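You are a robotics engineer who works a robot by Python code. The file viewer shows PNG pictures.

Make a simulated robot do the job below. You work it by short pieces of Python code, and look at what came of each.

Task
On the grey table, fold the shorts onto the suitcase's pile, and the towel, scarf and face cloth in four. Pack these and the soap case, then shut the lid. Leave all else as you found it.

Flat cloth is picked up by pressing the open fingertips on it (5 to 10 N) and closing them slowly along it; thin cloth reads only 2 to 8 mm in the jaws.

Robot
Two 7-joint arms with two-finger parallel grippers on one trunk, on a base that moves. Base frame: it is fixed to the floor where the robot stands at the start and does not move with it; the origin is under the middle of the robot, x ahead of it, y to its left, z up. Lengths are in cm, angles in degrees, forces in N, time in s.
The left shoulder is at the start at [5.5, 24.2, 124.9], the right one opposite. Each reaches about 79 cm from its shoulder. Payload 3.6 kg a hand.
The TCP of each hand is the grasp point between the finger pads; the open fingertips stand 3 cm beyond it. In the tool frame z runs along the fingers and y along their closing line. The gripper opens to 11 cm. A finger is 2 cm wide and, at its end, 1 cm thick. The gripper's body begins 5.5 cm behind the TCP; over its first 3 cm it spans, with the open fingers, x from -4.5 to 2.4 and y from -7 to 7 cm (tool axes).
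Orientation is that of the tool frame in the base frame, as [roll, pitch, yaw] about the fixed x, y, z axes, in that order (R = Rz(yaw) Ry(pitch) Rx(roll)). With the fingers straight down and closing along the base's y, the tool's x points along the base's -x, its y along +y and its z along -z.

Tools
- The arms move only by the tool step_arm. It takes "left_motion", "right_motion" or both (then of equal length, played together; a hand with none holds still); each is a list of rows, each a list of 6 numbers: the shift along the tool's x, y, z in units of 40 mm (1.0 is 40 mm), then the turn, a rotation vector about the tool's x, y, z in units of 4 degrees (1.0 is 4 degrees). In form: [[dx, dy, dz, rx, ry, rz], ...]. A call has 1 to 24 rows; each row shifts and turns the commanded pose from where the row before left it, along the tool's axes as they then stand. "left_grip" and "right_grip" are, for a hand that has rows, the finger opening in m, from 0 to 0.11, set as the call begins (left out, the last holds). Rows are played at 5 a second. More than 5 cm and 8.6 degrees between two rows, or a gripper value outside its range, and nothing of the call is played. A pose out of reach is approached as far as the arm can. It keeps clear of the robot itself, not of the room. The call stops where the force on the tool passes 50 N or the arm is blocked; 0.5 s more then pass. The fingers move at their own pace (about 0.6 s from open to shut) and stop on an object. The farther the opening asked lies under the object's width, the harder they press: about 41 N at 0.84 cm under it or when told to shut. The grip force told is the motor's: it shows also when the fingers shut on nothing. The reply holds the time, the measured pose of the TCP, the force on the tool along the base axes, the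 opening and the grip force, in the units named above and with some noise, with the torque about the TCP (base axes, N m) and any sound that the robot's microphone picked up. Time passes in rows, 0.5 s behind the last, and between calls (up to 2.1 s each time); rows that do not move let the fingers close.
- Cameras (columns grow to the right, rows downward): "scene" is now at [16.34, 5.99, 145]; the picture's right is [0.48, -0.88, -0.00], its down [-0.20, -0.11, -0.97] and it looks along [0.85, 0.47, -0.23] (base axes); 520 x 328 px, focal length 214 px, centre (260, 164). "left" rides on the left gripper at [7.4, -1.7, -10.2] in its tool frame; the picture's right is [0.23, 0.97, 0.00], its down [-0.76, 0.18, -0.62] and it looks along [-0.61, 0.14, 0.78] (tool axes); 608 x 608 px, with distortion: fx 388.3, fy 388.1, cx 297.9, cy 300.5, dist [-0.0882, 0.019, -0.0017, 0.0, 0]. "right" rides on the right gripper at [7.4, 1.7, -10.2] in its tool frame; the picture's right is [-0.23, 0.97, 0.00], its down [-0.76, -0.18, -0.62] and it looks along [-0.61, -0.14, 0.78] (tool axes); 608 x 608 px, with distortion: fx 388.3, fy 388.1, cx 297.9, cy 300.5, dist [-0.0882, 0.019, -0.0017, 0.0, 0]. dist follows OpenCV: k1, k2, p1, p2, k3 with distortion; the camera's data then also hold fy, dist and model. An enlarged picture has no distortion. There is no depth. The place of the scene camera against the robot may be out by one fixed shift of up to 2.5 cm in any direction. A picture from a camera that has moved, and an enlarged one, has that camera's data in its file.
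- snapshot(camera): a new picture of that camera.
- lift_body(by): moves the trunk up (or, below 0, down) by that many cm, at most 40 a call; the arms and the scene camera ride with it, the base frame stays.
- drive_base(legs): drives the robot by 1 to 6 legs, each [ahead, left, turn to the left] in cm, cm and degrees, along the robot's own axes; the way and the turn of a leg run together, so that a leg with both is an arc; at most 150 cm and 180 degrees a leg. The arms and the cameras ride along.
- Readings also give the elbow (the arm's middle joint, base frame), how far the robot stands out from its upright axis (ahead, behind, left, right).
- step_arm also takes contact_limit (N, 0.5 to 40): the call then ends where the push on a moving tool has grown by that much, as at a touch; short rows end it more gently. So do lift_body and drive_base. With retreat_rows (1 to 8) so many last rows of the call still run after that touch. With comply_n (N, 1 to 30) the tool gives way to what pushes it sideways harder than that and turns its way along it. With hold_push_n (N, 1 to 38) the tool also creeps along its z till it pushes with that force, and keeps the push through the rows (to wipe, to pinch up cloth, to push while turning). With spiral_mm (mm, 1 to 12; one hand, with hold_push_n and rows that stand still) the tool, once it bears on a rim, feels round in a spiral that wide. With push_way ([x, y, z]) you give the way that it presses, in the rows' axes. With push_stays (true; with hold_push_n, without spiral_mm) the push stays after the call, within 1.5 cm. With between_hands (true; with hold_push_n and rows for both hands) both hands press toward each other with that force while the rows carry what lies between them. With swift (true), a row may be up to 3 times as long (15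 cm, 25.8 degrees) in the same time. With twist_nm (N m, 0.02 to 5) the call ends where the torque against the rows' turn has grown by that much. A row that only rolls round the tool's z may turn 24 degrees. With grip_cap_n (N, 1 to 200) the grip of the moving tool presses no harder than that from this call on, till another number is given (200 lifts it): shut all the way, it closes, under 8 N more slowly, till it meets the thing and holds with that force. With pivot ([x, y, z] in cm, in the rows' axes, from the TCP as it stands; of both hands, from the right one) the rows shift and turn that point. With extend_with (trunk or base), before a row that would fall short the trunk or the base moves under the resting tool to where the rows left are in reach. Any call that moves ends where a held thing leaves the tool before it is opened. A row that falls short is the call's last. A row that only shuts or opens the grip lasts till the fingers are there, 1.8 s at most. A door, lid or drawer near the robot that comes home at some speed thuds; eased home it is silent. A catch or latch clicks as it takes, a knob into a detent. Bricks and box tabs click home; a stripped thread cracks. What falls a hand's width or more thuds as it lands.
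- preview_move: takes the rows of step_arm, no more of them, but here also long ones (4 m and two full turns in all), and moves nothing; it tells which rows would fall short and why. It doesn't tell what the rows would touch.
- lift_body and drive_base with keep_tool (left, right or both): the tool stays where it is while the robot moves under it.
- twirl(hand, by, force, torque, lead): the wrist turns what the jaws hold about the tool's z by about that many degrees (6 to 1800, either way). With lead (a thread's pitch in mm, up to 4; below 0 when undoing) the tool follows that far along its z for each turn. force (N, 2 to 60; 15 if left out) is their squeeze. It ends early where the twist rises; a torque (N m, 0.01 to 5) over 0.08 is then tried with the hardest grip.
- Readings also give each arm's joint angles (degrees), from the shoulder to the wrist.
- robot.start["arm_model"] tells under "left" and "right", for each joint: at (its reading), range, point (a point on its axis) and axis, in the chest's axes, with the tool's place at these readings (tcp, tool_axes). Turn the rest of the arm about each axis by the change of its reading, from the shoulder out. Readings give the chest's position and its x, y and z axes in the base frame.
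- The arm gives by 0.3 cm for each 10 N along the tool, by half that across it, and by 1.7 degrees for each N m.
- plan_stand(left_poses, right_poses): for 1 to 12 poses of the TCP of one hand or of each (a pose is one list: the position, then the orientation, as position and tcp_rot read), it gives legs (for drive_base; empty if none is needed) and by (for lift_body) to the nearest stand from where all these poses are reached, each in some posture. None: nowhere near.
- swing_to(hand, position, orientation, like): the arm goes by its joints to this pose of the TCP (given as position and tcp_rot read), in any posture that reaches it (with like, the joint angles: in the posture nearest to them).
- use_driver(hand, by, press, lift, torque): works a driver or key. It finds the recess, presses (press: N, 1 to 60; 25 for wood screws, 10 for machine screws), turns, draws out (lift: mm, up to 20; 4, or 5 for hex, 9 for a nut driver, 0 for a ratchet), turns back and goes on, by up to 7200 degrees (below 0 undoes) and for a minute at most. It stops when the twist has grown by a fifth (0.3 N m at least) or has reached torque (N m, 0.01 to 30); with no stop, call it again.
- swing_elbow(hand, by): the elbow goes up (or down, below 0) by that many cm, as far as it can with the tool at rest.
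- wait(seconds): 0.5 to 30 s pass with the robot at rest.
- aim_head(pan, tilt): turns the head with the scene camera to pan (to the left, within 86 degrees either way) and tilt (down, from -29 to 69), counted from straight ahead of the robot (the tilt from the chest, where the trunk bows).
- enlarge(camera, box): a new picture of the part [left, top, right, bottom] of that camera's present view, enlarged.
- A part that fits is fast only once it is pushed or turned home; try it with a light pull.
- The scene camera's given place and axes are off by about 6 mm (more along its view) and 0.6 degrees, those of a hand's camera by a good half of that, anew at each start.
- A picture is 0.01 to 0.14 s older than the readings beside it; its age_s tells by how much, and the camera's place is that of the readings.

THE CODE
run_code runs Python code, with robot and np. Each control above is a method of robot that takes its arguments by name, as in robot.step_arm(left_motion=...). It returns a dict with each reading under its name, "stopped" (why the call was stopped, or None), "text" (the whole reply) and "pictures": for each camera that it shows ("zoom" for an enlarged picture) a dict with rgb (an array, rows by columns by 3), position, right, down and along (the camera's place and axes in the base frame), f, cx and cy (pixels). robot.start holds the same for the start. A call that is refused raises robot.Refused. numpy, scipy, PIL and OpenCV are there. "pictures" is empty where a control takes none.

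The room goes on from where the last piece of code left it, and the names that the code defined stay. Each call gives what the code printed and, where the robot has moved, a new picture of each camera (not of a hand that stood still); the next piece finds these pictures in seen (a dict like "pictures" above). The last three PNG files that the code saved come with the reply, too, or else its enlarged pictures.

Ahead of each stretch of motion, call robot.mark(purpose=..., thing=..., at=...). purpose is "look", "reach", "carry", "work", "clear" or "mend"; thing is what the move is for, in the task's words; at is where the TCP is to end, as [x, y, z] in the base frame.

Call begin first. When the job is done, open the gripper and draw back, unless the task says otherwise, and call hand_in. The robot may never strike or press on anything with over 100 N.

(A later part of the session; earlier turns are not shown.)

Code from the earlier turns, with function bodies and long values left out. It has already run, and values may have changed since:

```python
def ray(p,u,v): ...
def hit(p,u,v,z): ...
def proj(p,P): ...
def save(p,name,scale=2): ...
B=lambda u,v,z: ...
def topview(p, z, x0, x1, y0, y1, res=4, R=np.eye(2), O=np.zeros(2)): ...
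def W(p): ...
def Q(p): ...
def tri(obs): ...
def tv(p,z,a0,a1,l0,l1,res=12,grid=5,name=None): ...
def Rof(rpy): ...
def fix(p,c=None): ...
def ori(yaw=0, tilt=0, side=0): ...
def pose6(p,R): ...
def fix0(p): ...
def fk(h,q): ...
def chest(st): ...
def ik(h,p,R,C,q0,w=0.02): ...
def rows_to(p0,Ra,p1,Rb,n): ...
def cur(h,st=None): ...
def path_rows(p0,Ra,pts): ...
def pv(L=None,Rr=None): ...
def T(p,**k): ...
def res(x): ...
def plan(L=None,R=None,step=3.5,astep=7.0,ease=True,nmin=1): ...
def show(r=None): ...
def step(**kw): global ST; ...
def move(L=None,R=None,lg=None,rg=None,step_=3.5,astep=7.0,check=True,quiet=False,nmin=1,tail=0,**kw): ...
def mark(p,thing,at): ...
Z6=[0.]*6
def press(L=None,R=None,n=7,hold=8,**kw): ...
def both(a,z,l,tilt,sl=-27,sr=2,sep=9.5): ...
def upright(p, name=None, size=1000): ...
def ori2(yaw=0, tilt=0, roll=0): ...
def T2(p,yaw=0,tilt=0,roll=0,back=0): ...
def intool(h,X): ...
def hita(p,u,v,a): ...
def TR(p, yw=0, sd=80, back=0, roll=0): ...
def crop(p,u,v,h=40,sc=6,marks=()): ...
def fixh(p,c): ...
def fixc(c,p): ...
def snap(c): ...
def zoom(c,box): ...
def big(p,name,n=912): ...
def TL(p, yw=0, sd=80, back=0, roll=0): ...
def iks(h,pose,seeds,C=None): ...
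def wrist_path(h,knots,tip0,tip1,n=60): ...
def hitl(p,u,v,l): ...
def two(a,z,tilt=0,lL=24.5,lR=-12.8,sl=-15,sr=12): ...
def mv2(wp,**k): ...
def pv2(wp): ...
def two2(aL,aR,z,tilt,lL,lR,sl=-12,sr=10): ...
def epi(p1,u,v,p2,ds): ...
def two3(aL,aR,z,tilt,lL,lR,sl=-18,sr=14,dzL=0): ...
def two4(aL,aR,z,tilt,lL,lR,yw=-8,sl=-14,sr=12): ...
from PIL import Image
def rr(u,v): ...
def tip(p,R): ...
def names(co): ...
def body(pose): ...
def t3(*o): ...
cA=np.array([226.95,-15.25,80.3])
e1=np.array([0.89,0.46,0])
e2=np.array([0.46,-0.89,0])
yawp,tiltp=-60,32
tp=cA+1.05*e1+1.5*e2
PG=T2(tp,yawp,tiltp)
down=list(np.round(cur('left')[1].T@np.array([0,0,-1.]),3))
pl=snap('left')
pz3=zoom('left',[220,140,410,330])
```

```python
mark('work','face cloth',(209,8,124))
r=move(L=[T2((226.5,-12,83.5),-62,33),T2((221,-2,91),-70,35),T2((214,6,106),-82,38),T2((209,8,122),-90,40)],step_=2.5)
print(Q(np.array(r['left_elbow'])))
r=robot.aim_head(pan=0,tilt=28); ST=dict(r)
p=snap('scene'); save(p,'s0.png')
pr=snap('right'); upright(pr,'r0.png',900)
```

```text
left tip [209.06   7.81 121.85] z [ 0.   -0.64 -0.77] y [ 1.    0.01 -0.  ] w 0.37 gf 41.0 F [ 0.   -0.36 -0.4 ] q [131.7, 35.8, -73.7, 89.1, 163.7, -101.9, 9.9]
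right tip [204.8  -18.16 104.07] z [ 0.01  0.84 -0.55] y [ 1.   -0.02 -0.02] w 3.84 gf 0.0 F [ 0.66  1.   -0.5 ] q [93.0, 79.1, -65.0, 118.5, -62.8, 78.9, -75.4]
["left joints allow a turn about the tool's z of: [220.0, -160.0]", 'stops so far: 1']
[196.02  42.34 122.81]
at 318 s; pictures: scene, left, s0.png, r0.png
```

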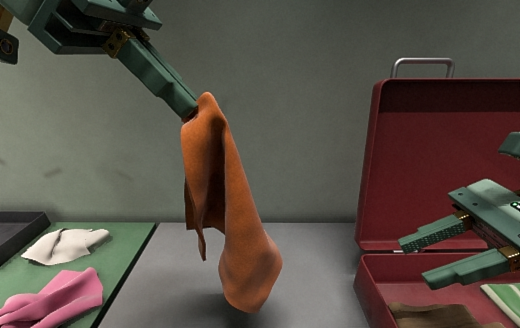

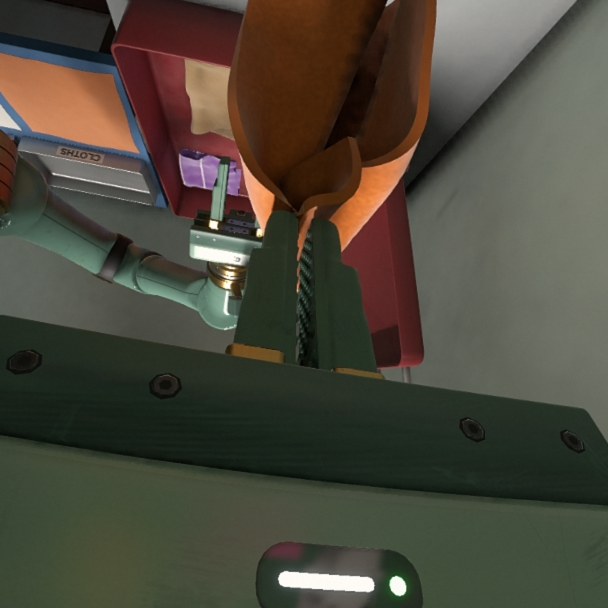

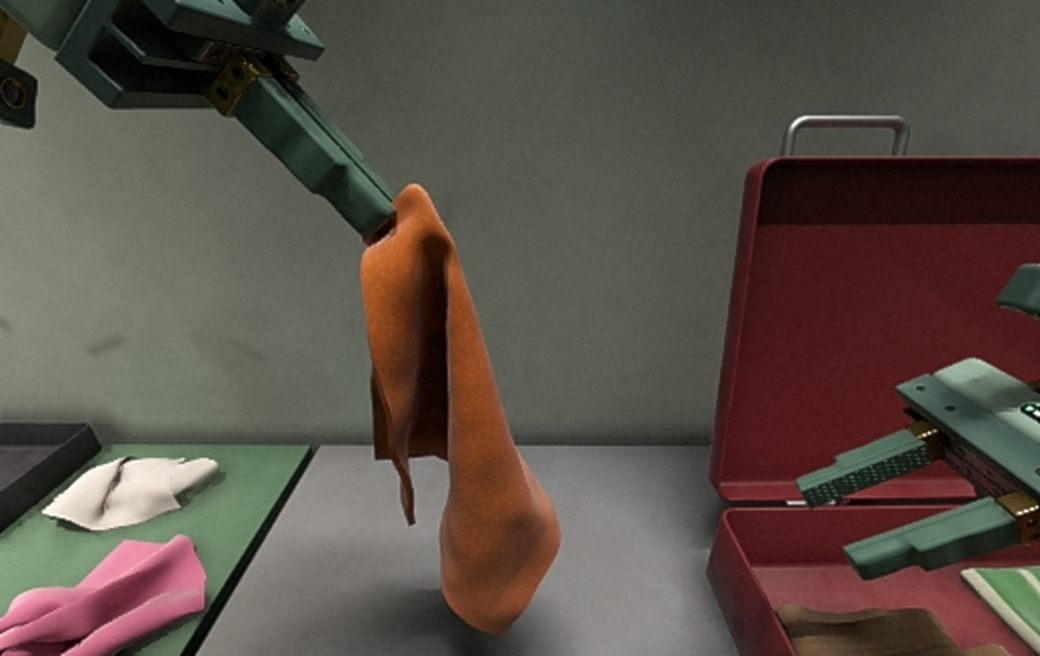

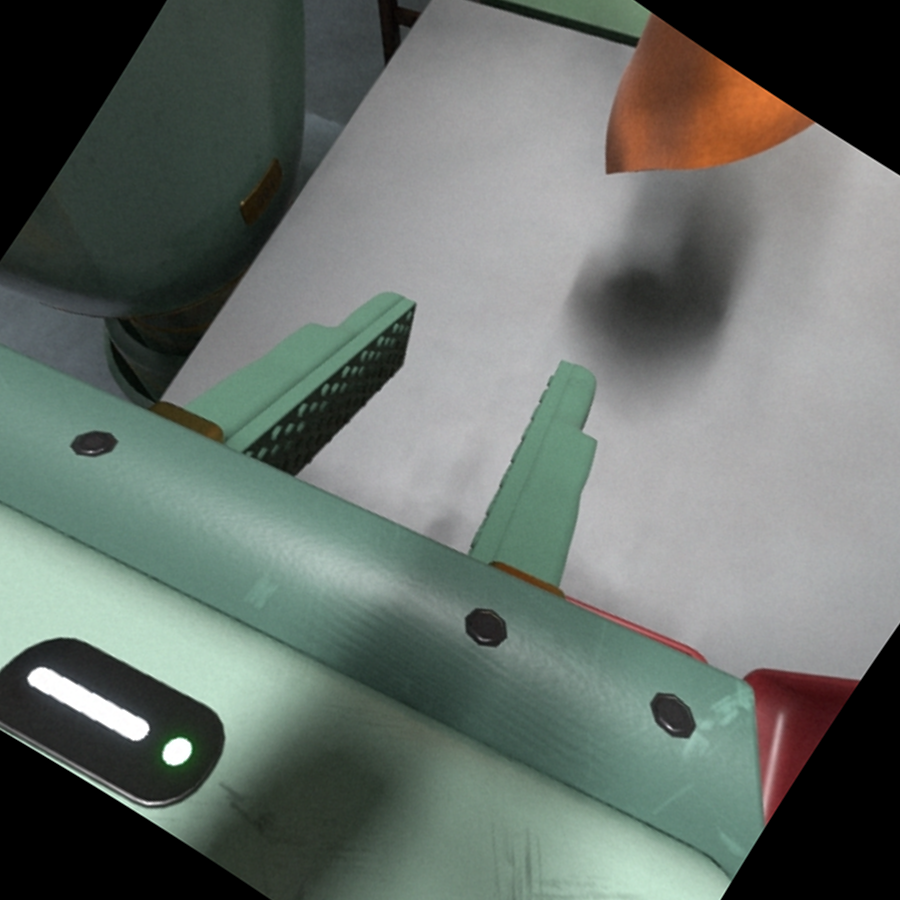

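```python
def gam(a_,g=0.7): return np.clip(255*(a_/255.)**g,0,255).astype('uint8')
ps1=zoom('scene',[150,80,330,200]); ps2=zoom('scene',[150,200,330,320])
print(ps1['rgb'].shape)
Image.fromarray(gam(np.vstack([ps1['rgb'],ps2['rgb']]))).resize((2*ps1['rgb'].shape[1],4*ps1['rgb'].shape[0]),Image.LANCZOS).save('z0.png')
pl=zoom('left',[210,0,450,240]); Image.fromarray(gam(pl['rgb'])).resize((912,912),Image.LANCZOS).rotate(180).save('l1.png')
pr=snap('right'); save(pr,'r0.png')
```

```text
(328, 520, 3)
at 320 s; pictures: z0.png, l1.png, r0.png
```

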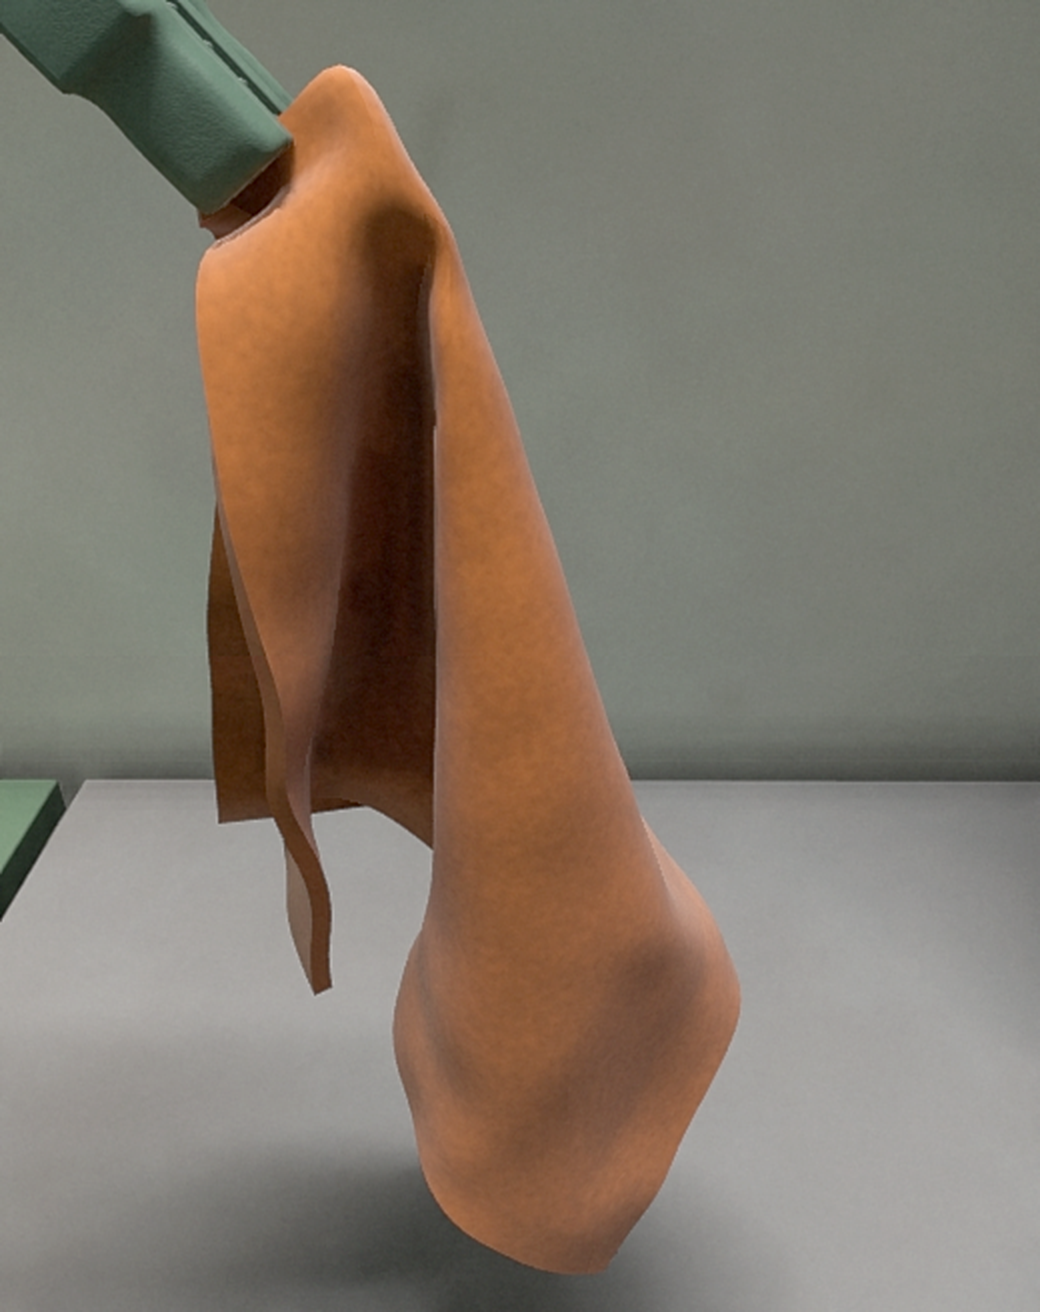

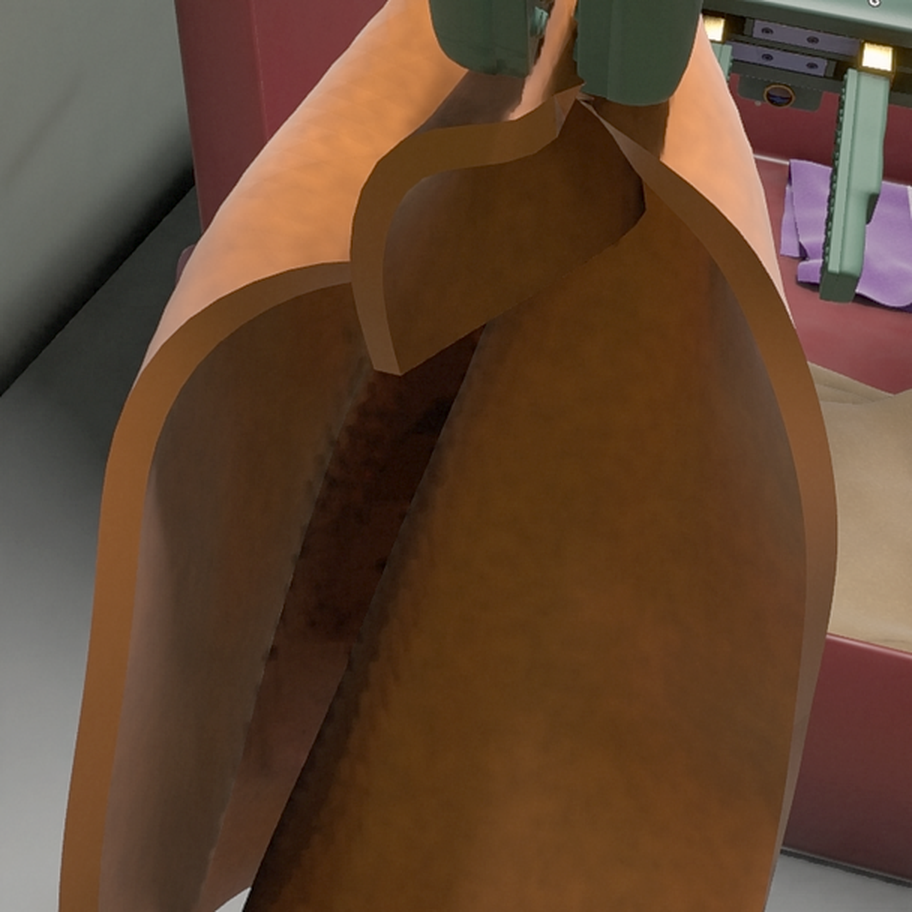

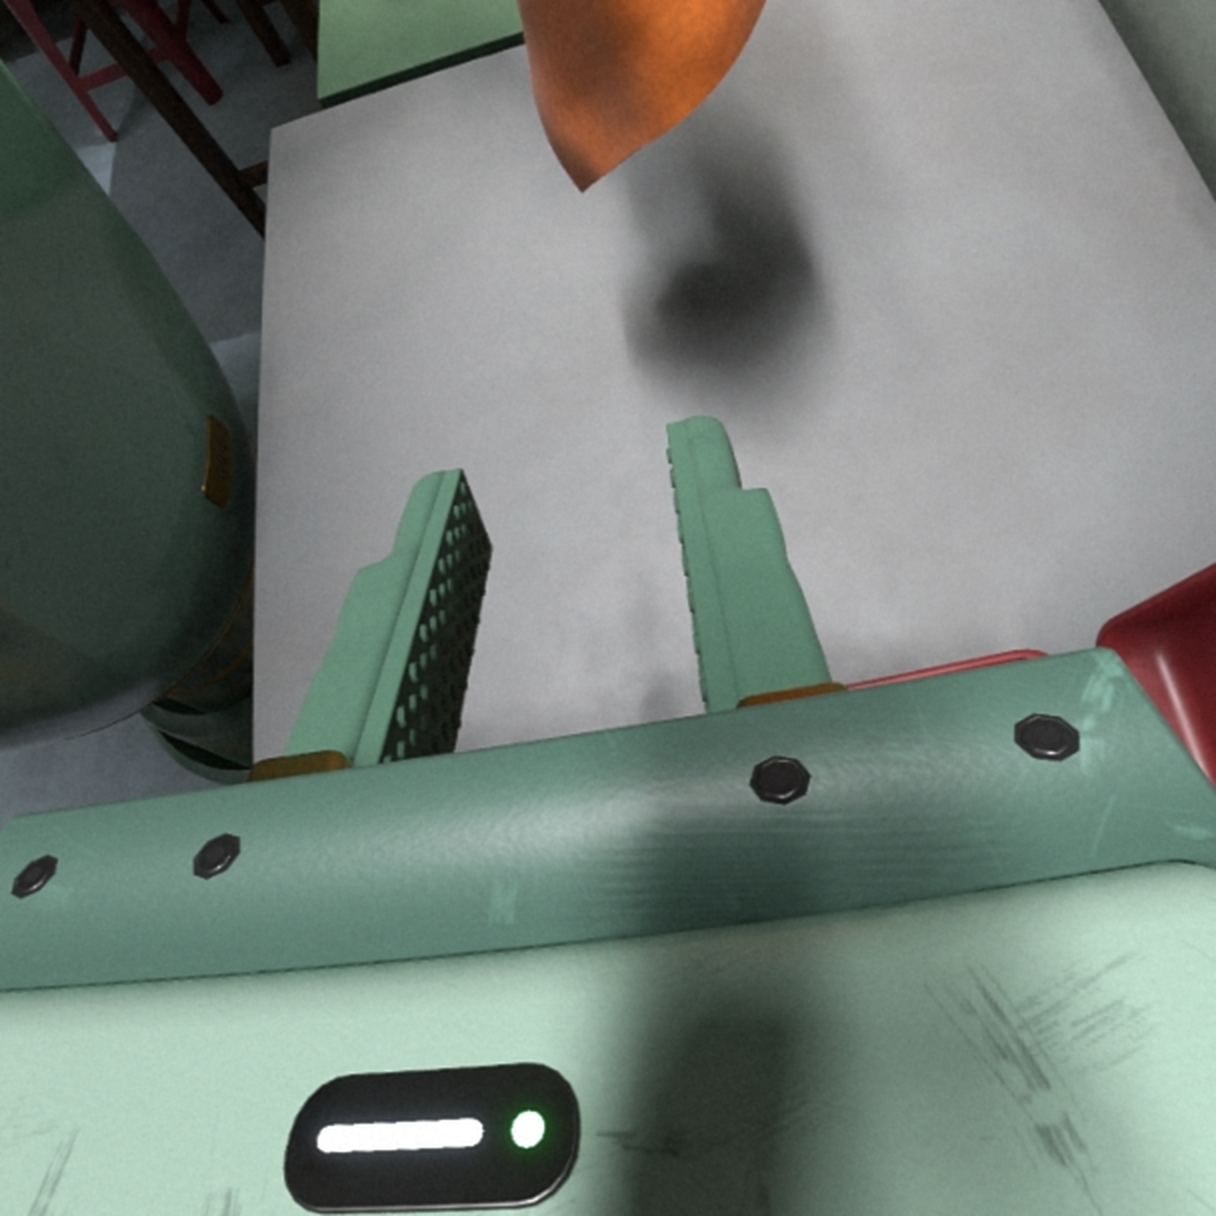

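```python
pr1=zoom('right',[230,0,400,130]); save(pr1,'r1.png')
ps3=zoom('scene',[205,255,305,325]); save(ps3,'z1.png')
print(pr1['rgb'].shape)
```

```text
(608, 608, 3)
at 320 s; pictures: r1.png, z1.png
```

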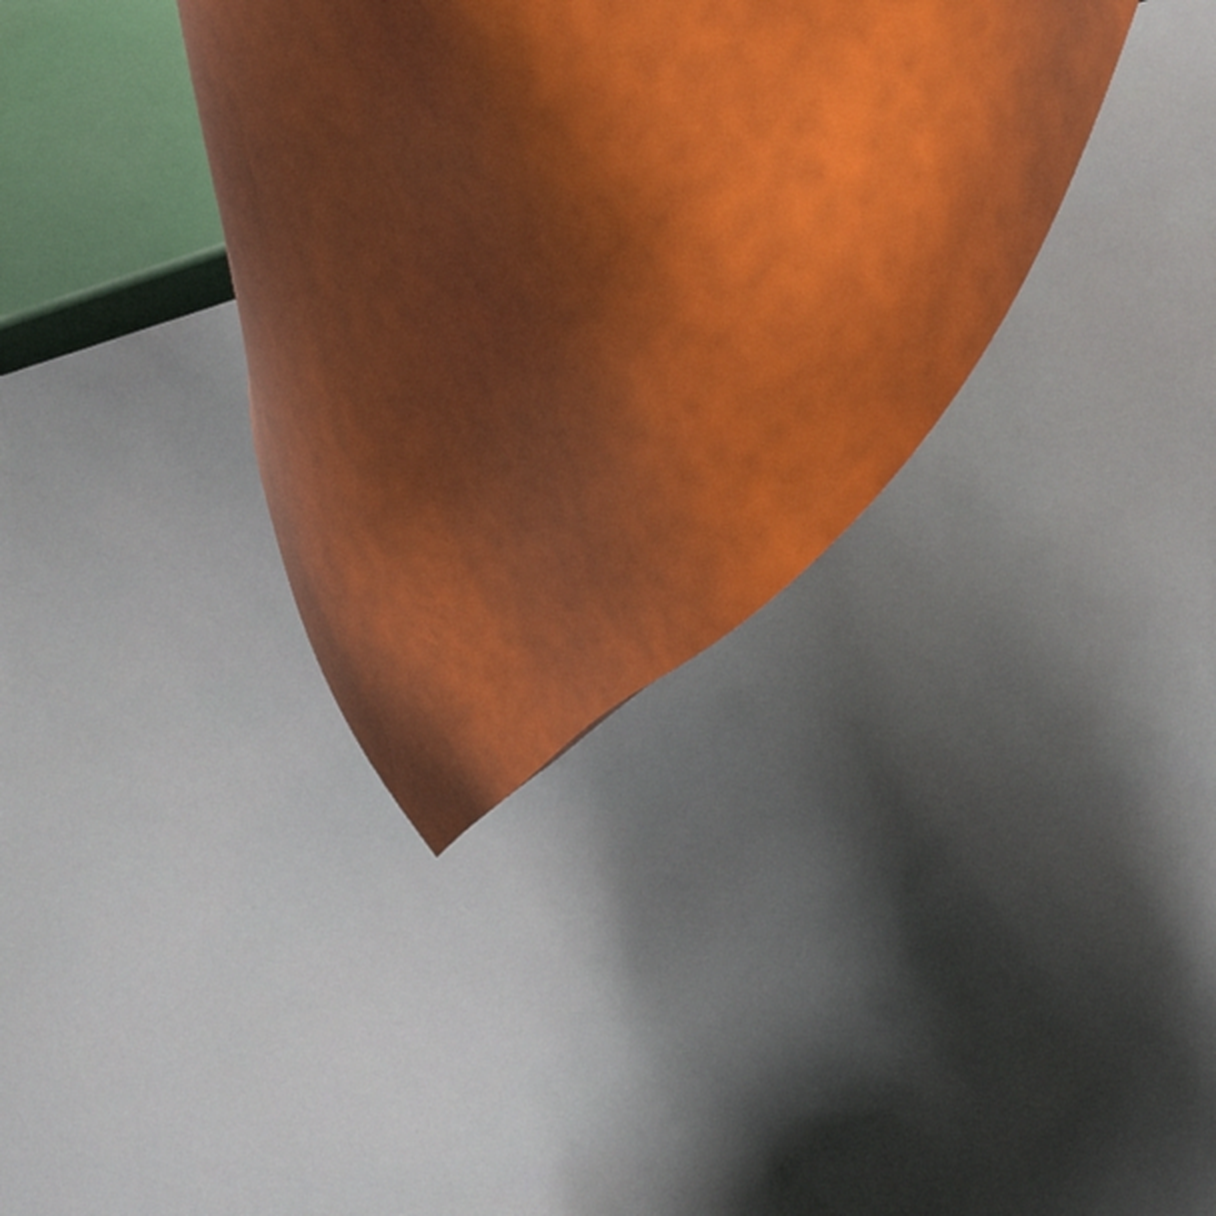

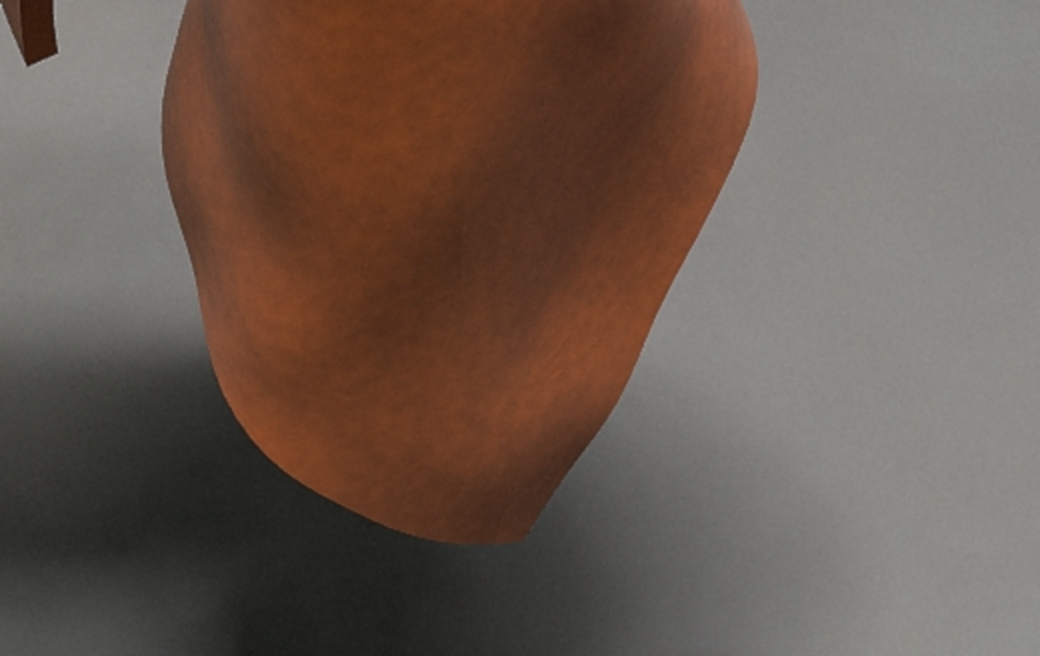

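```python
print('D',t3((ps3,526/2,541/2),(pr1,437/2,855/2)))
# edges: match by epipolar distance
Sl=np.array([(526,541),(470,544),(410,534),(340,505),(280,468),(235,415),(212,355),(195,270),(165,160)])
Sr=np.array([(526,541),(560,480),(610,410),(645,340),(680,270),(720,195),(755,100)])
Rl=np.array([(437,855),(385,782),(335,700),(290,580),(260,460),(245,350),(225,240),(200,110),(180,0)])
Rr=np.array([(437,855),(520,785),(640,690),(750,615),(850,525),(950,410),(1030,270),(1090,130),(1138,0)])
def dens(P_,n=20):
    return np.vstack([np.linspace(P_[i],P_[i+1],n,endpoint=False) for i in range(len(P_)-1)])
for S_,R2,nm in((Sl,Rl,'left'),(Sr,Rr,'right')):
    d_=dens(R2.astype(float))
    for s_ in S_[1:]:
        es=[tri([(ps3,s_[0]/2,s_[1]/2),(pr1,u/2,v/2)]) for u,v in d_]
        i=np.argmin([e[1][0] for e in es]); print(nm,s_,d_[i],np.round(Q(es[i][0]),2),es[i][1])
```

```text
D (array([204.91,   1.14,  93.04]), [0.04, 0.04])
left [470 544] [355.  732.8] [204.28   1.96  94.23] [0.0, 0.0]
left [410 534] [308. 628.] [204.02   2.81  94.99] [0.0, 0.0]
left [340 505] [270.5 502. ] [203.93   3.78  95.86] [0.01, 0.01]
left [280 468] [249.5 383. ] [204.01   4.6   96.64] [0.0, 0.0]
left [235 415] [227. 251.] [204.14   5.18  97.67] [0.01, 0.01]
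left [212 355] [201.25 116.5 ] [204.25   5.42  98.87] [0.01, 0.01]
left [195 270] [181.    5.5] [204.51   5.53  99.99] [0.22, 0.22]
left [165 160] [181.    5.5] [205.02   5.75 100.47] [0.94, 0.94]
right [560 480] [474.35 823.5 ] [205.44   0.62  93.77] [0.01, 0.01]
right [610 410] [511.7 792. ] [205.96  -0.15  94.73] [0.01, 0.01]
right [645 340] [556.  756.5] [206.54  -0.71  95.54] [0.01, 0.01]
right [680 270] [610.   713.75] [207.17  -1.26  96.33] [0.0, 0.0]
right [720 195] [673.  667.5] [207.85  -1.91  97.2 ] [0.01, 0.01]
right [755 100] [770. 597.] [208.83  -2.5   98.16] [0.01, 0.01]
at 320 s; pictures: none, as the robot has not moved
```

```python
print(np.round(TR((0,0,0),-15,85)[1],2))
def RH(tp_,az,sd,back=0): return TR(tp_,az-90,sd,back)
print(np.round(RH((0,0,0),75,85)[1][:,2],2))
Lw=[T2((213,9,130),-35,40)]; Rw=[RH((208.5,-10,110),78,80)]
print(pv(Lw,Rw))
```

```text
[[ 0.02  0.97  0.26]
 [ 0.08 -0.26  0.96]
 [ 1.    0.   -0.09]]
[ 0.26  0.96 -0.09]
every row is in reach
at 320 s; pictures: scene
```

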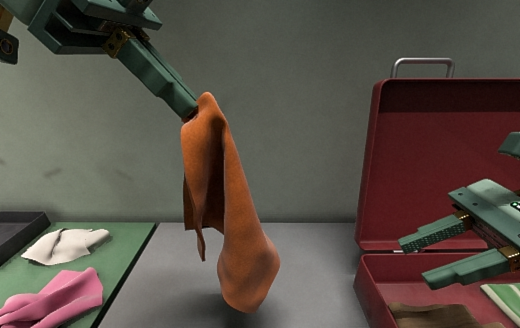

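```python
def elb():
    print('elbows',np.round(Q(np.array(ST['left_elbow'])),1),np.round(Q(np.array(ST['right_elbow'])),1))
mark('reach','face cloth',Rw[0][0])
r=move(L=Lw,R=Rw,astep=4.5); elb()
r=robot.wait(seconds=1.0); ST=dict(r)
ps1=snap('scene'); save(ps1,'s0.png')
pr=snap('right'); save(pr,'r0.png')
```

```text
left tip [213.     8.91 130.06] z [ 0.53 -0.37 -0.76] y [0.58 0.82 0.  ] w 0.34 gf 41.6 F [ 0.17 -0.11 -0.4 ] q [152.0, 29.4, -83.6, 85.3, 144.6, -103.0, 62.7]
right tip [208.44  -9.98 109.96] z [ 0.2   0.96 -0.18] y [ 0.98 -0.21  0.  ] w 3.84 gf 0.1 F [ 0.8   1.03 -0.3 ] q [86.1, 73.2, -60.8, 125.2, -47.5, 41.2, -60.3]
["left joints allow a turn about the tool's z of: [280.0, -120.0]", "right joints allow a turn about the tool's z of: [280.0, -120.0]", 'stops so far: 1']
elbows [191.4  39.2 131. ] [184.  -51.2 107.4]
at 325 s; pictures: scene, right, left, s0.png, r0.png
```

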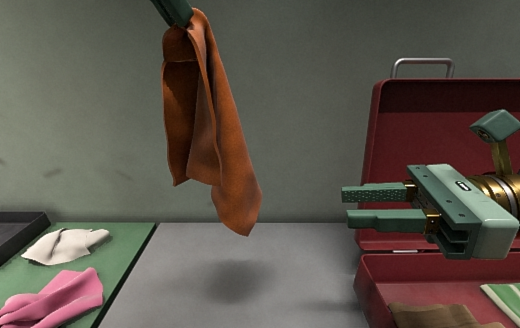

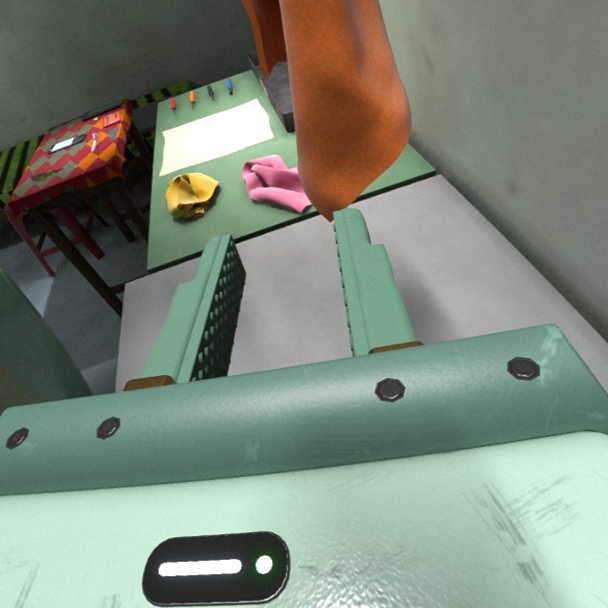

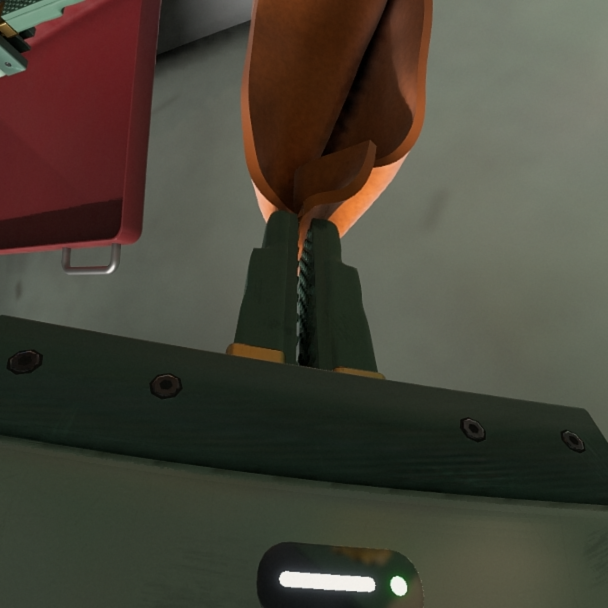

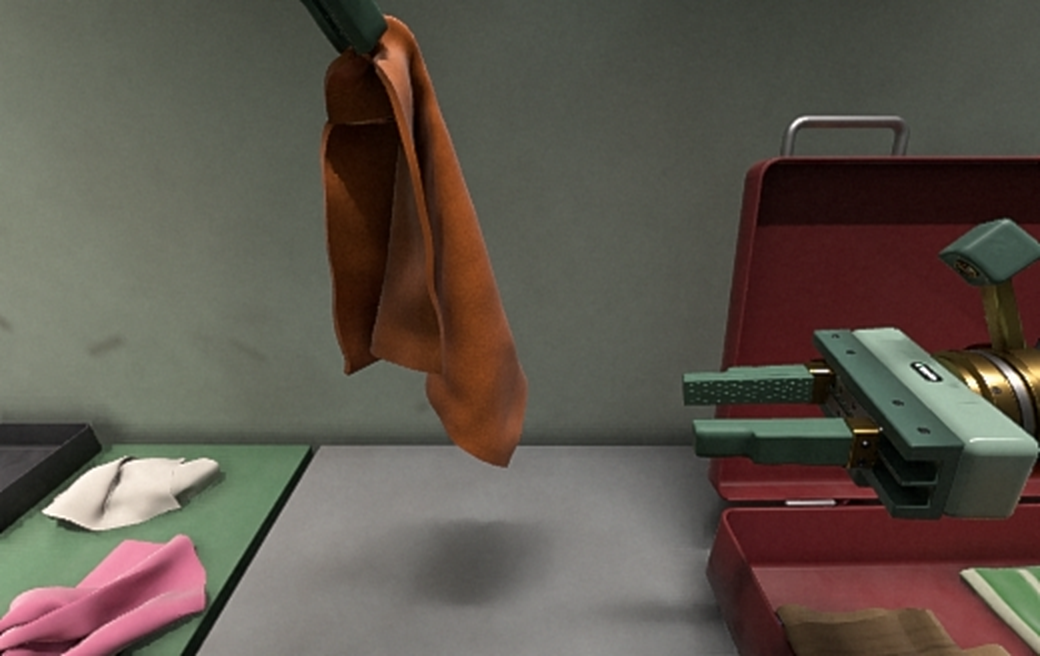

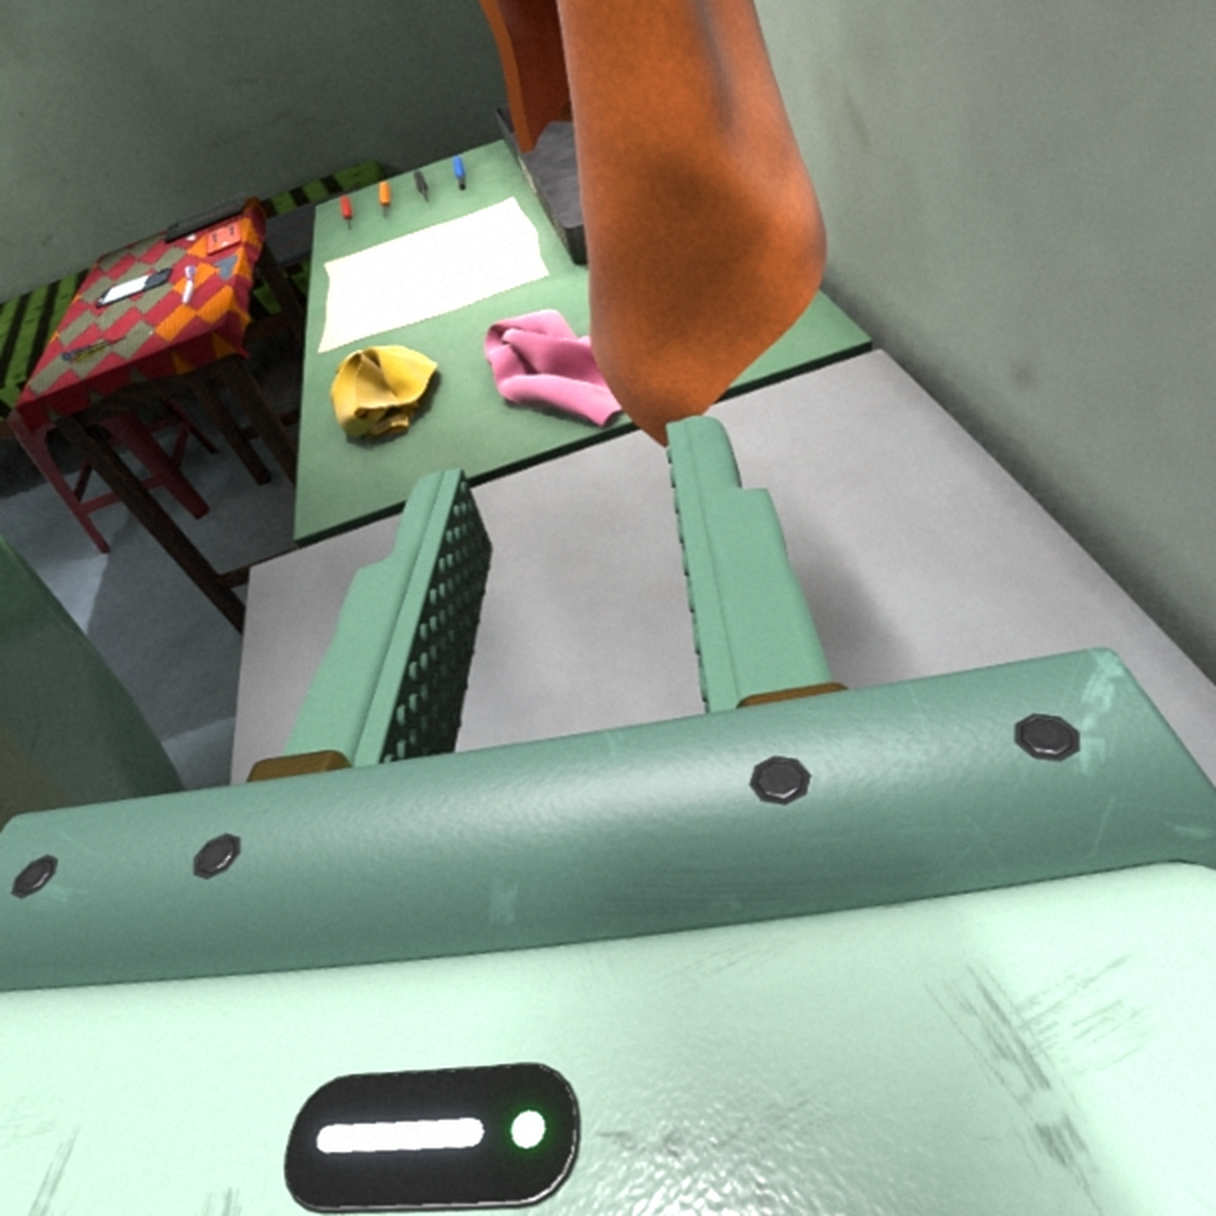

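```python
ps3=zoom('scene',[160,120,300,245]); Image.fromarray(gam(ps3['rgb'])).resize((1040,656),Image.LANCZOS).save('z1.png')
pr1=zoom('right',[210,0,330,120]); Image.fromarray(gam(pr1['rgb'])).resize((1216,1216),Image.LANCZOS).save('r1.png')
```

```text
at 325 s; pictures: z1.png, r1.png
```

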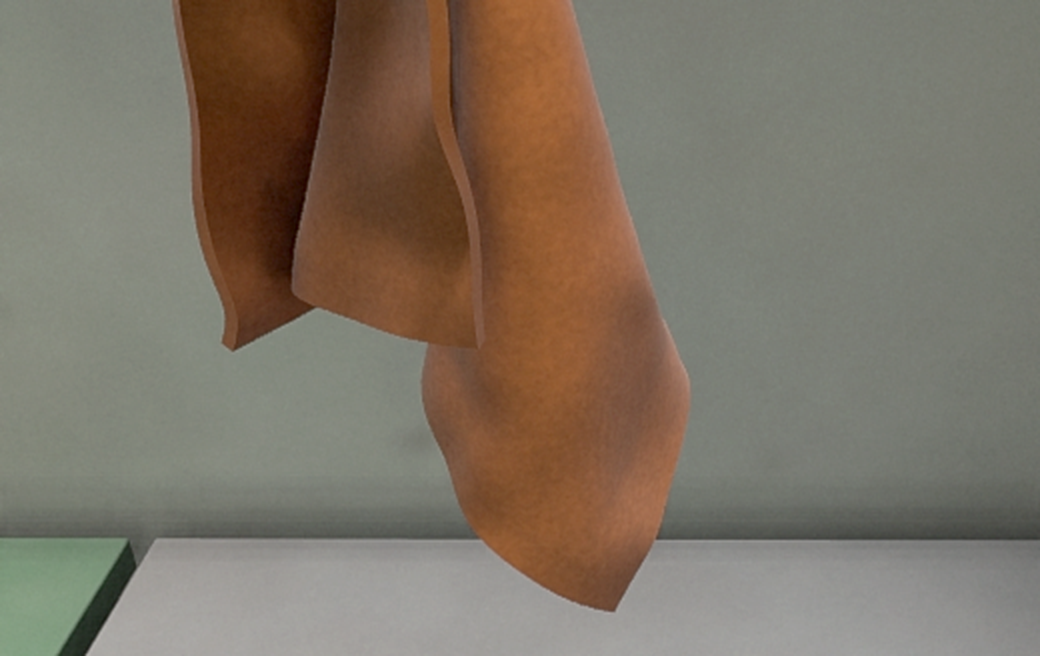

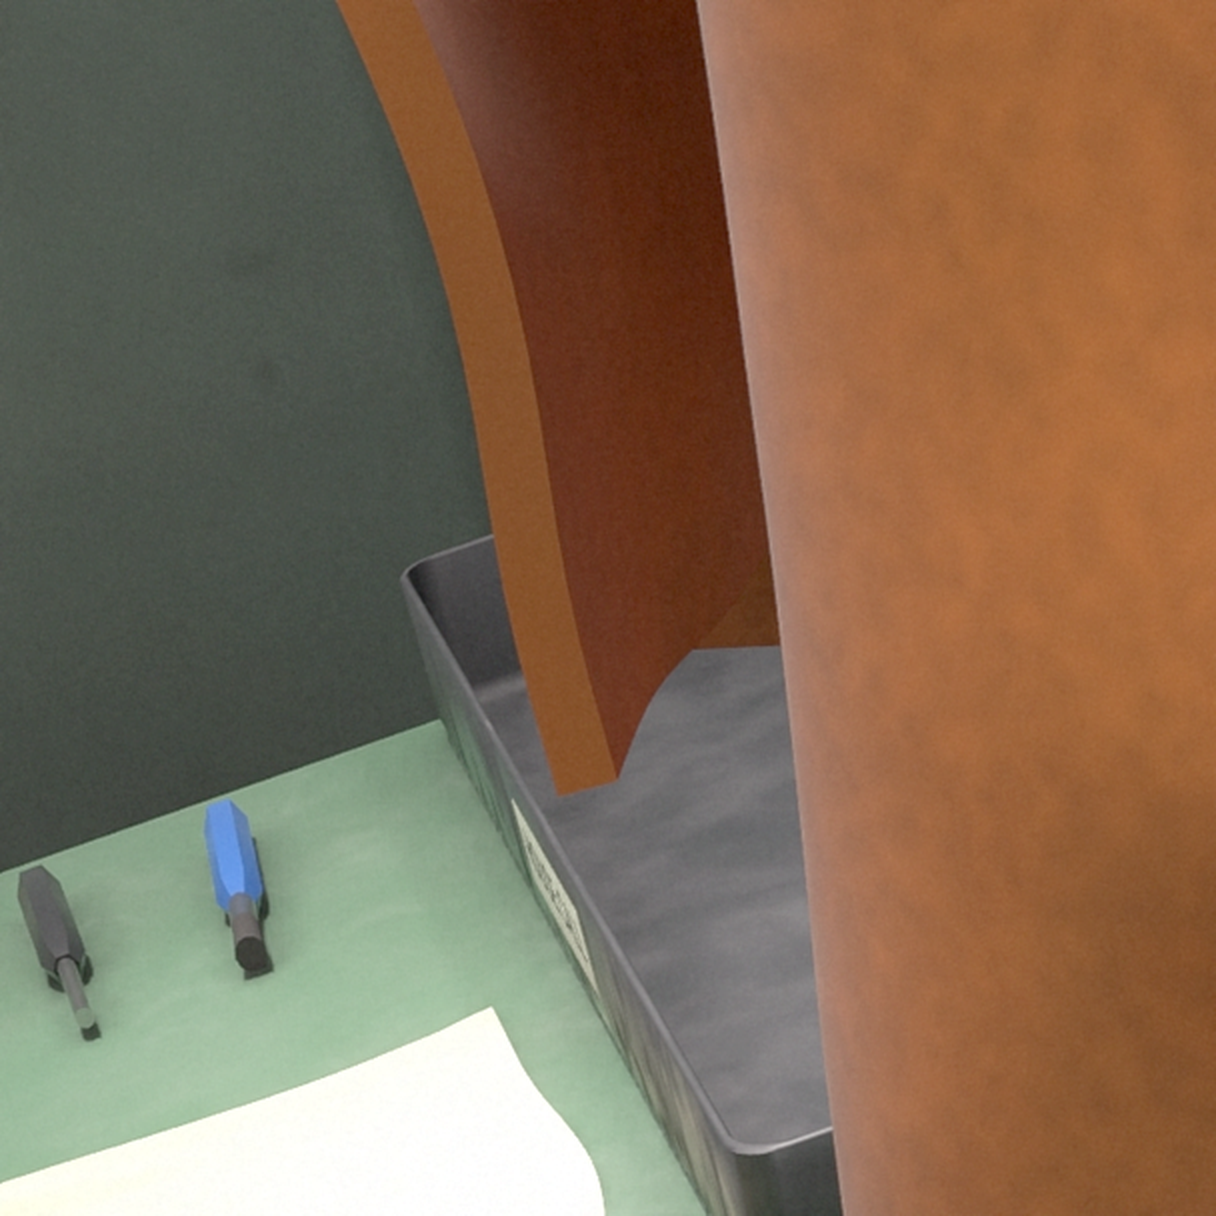

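```python
def match(pa,Sa,pb,Rb,nm=''):
    d_=dens(np.array(Rb,float))
    for s_ in Sa:
        es=[tri([(pa,s_[0]/2,s_[1]/2),(pb,u/2,v/2)]) for u,v in d_]
        i=np.argmin([e[1][0] for e in es]); print(nm,s_,d_[i].round(),np.round(Q(es[i][0]),2),es[i][1])
print('N1',t3((ps3,480/2,346/2),(pr1,588/2,787/2)))
match(ps3,[(477,290),(473,230),(460,180),(448,140)],pr1,[(588,787),(540,600),(510,420),(470,240),(420,90),(378,0)],'up')
match(ps3,[(440,343),(400,335),(360,322),(320,308)],pr1,[(618,778),(640,720),(665,680),(695,648),(770,570)],'bottom')
print('D',t3((ps3,614/2,610/2),(pr,670/2,449/2)))
match(ps3,[(540,580),(480,535),(455,480),(423,390)],pr,[(665,445),(620,405),(595,355),(590,280),(580,180),(565,60)],'lobe')
```

```text
N1 (array([210.82,   5.41, 111.14]), [0.01, 0.01])
up (477, 290) [528. 528.] [210.87   5.35 112.73] [0.0, 0.0]
up (473, 230) [468. 232.] [210.96   5.32 114.33] [0.0, 0.0]
up (460, 180) [380.   4.] [210.85   5.49 115.58] [0.09, 0.09]
up (448, 140) [380.   4.] [211.03   5.7  115.99] [0.57, 0.57]
bottom (440, 343) [627. 755.] [211.27   6.51 110.93] [0.0, 0.0]
bottom (400, 335) [655. 696.] [211.71   7.63 110.89] [0.0, 0.0]
bottom (360, 322) [714. 628.] [212.42   8.85 110.84] [0.01, 0.01]
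bottom (320, 308) [766. 574.] [213.13  10.11 110.78] [0.07, 0.07]
D (array([212.74,   2.46, 100.11]), [0.04, 0.04])
lobe (540, 580) [605. 375.] [211.16   4.43 102.97] [0.0, 0.0]
lobe (480, 535) [593. 321.] [211.41   6.06 104.42] [0.0, 0.0]
lobe (455, 480) [589. 270.] [211.8    6.69 106.11] [0.04, 0.04]
lobe (423, 390) [581. 190.] [212.31   7.39 108.78] [0.03, 0.03]
at 325 s; pictures: none, as the robot has not moved
```

```python
N1=np.array([210.82,5.41,111.14]); az=70
dv=np.array([np.cos(np.radians(az)),np.sin(np.radians(az)),0]); nv=np.array([dv[1],-dv[0],0])
tp=N1+2.2*dv-0.55*nv; tp[2]=112.25
Rw=[RH(tp-0.4*nv,az,90,7),RH(tp,az,92,2.5),RH(tp,az,92,0)]
mark('reach','face cloth',Rw[-1][0])
r=move(R=Rw,rg=2.6,step_=1.5,astep=4); elb()
ps3=zoom('scene',[160,120,300,245]); Image.fromarray(gam(ps3['rgb'])).resize((1040,656),Image.LANCZOS).save('z1.png')
pr1=zoom('right',[170,100,430,360]); Image.fromarray(gam(pr1['rgb'])).resize((912,912),Image.LANCZOS).save('r1.png')
```

```text
left tip [213.     8.91 130.04] z [ 0.53 -0.37 -0.76] y [0.58 0.82 0.  ] w 0.34 gf 40.9 F [ 0.22 -0.03 -0.2 ] q [152.1, 29.3, -83.6, 85.2, 144.8, -103.1, 62.7]
right tip [211.18   7.74 112.31] z [0.35 0.94 0.03] y [ 0.94 -0.35  0.  ] w 2.65 gf 0.0 F [ 0.44  0.67 -0.5 ] q [133.0, 38.3, -118.2, 126.6, -43.5, -28.3, -17.0]
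["right joints allow a turn about the tool's z of: [330.0, -190.0]", 'stops so far: 1']
elbows [191.5  39.1 131. ] [196.1 -39.3 120.9]
at 329 s; pictures: scene, right, z1.png, r1.png
```

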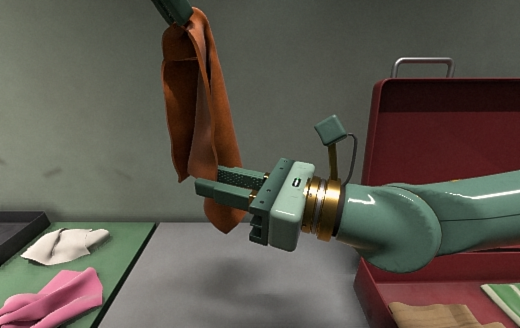

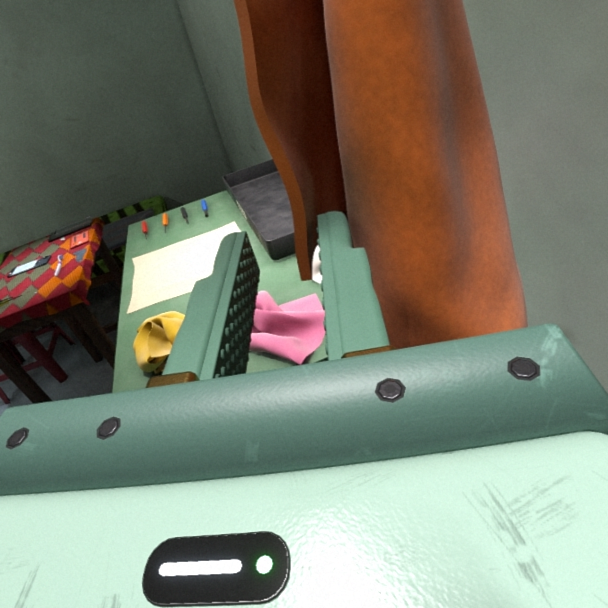

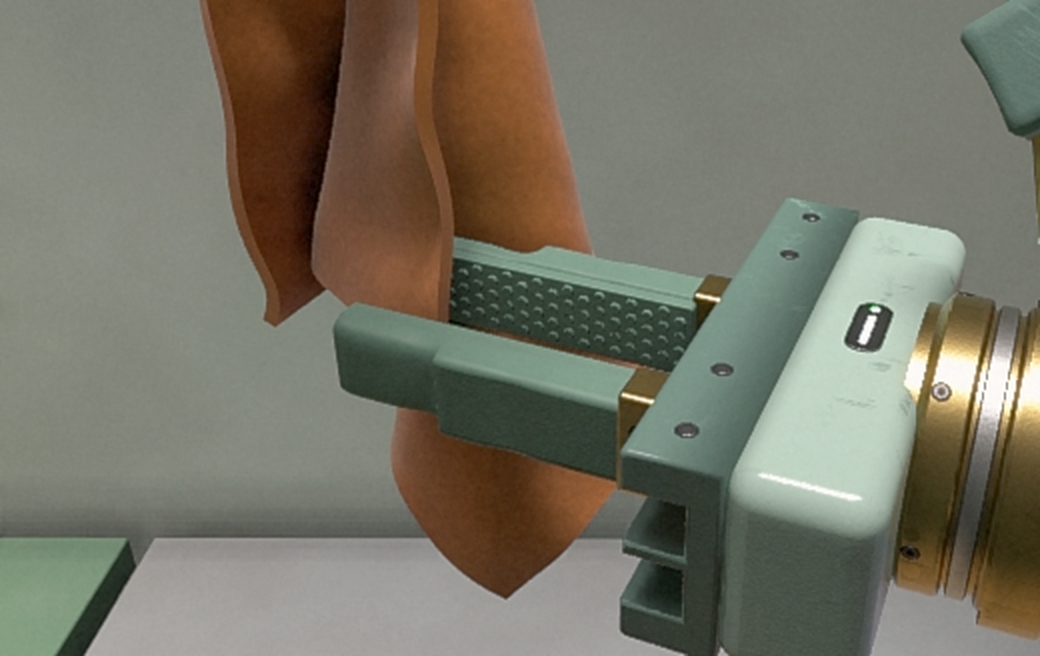

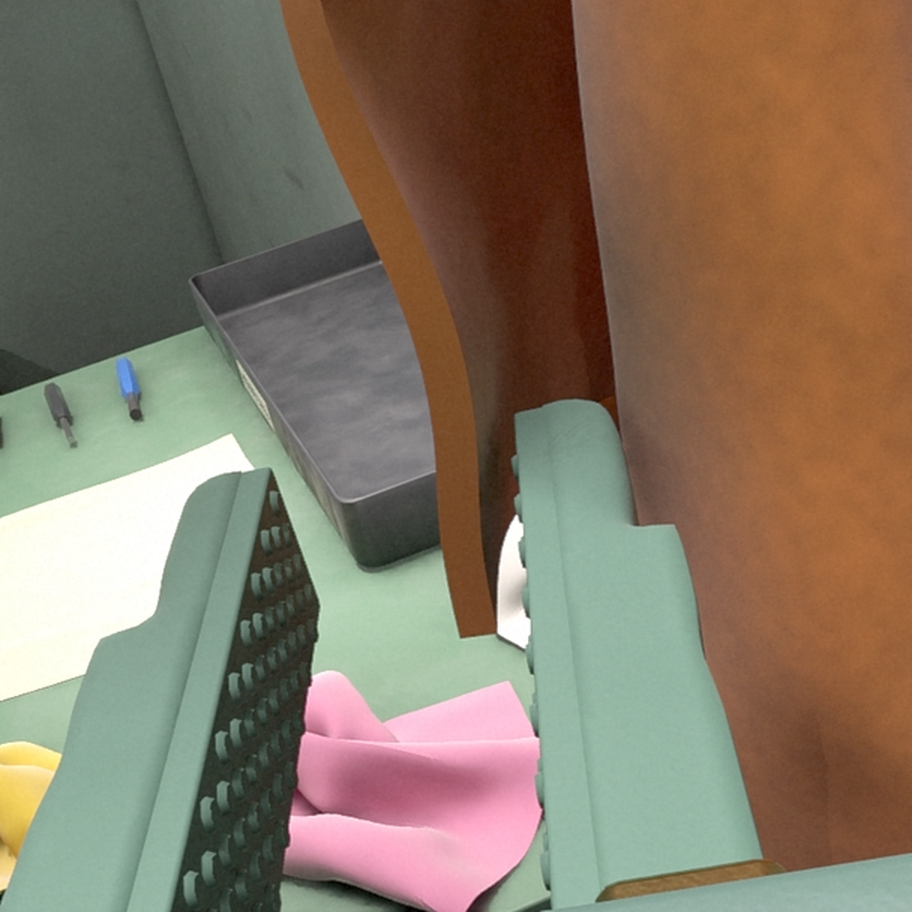

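```python
es=[(tri([(ps3,443/2,v/2),(pr1,478/1.5,635/1.5)]),v) for v in range(300,380,2)]
t_,v=min(es,key=lambda e:e[0][1][0]); X=Q(t_[0]); print(v,X,t_[1])
pc,Rc=cur('right'); print(Rc.T@(X-pc))
```

```text
332 [211.07   6.33 111.31] [0.01, 0.01]
[-0.96  0.38  1.6 ]
at 329 s; pictures: none, as the robot has not moved
```

```python
mark('work','face cloth',pc+0.9*Rc[:,2])
r=step(right_motion=[[-0.01,0.02,0.11,0,0,0]]*2)
r=step(right_motion=[Z6]*3,right_grip=0.0); show()
ps3=zoom('scene',[160,120,300,245]); Image.fromarray(gam(ps3['rgb'])).resize((1040,656),Image.LANCZOS).save('z1.png')
pr1=zoom('right',[170,100,430,360]); Image.fromarray(gam(pr1['rgb'])).resize((912,912),Image.LANCZOS).save('r1.png')
```

```text
left tip [213.     8.9  130.02] z [ 0.53 -0.37 -0.77] y [0.58 0.82 0.  ] w 0.34 gf 40.6 F [ 0.03 -0.14 -0.2 ] q [152.1, 29.3, -83.6, 85.2, 144.8, -103.1, 62.7]
right tip [211.58   8.48 112.27] z [0.34 0.94 0.04] y [ 0.94 -0.34 -0.  ] w 0.27 gf 40.7 F [ 0.64  0.78 -0.6 ] q [131.9, 36.8, -117.5, 125.2, -43.2, -28.9, -17.0]
["right joints allow a turn about the tool's z of: [330.0, -190.0]", 'stops so far: 1']
at 332 s; pictures: scene, right, z1.png, r1.png
```

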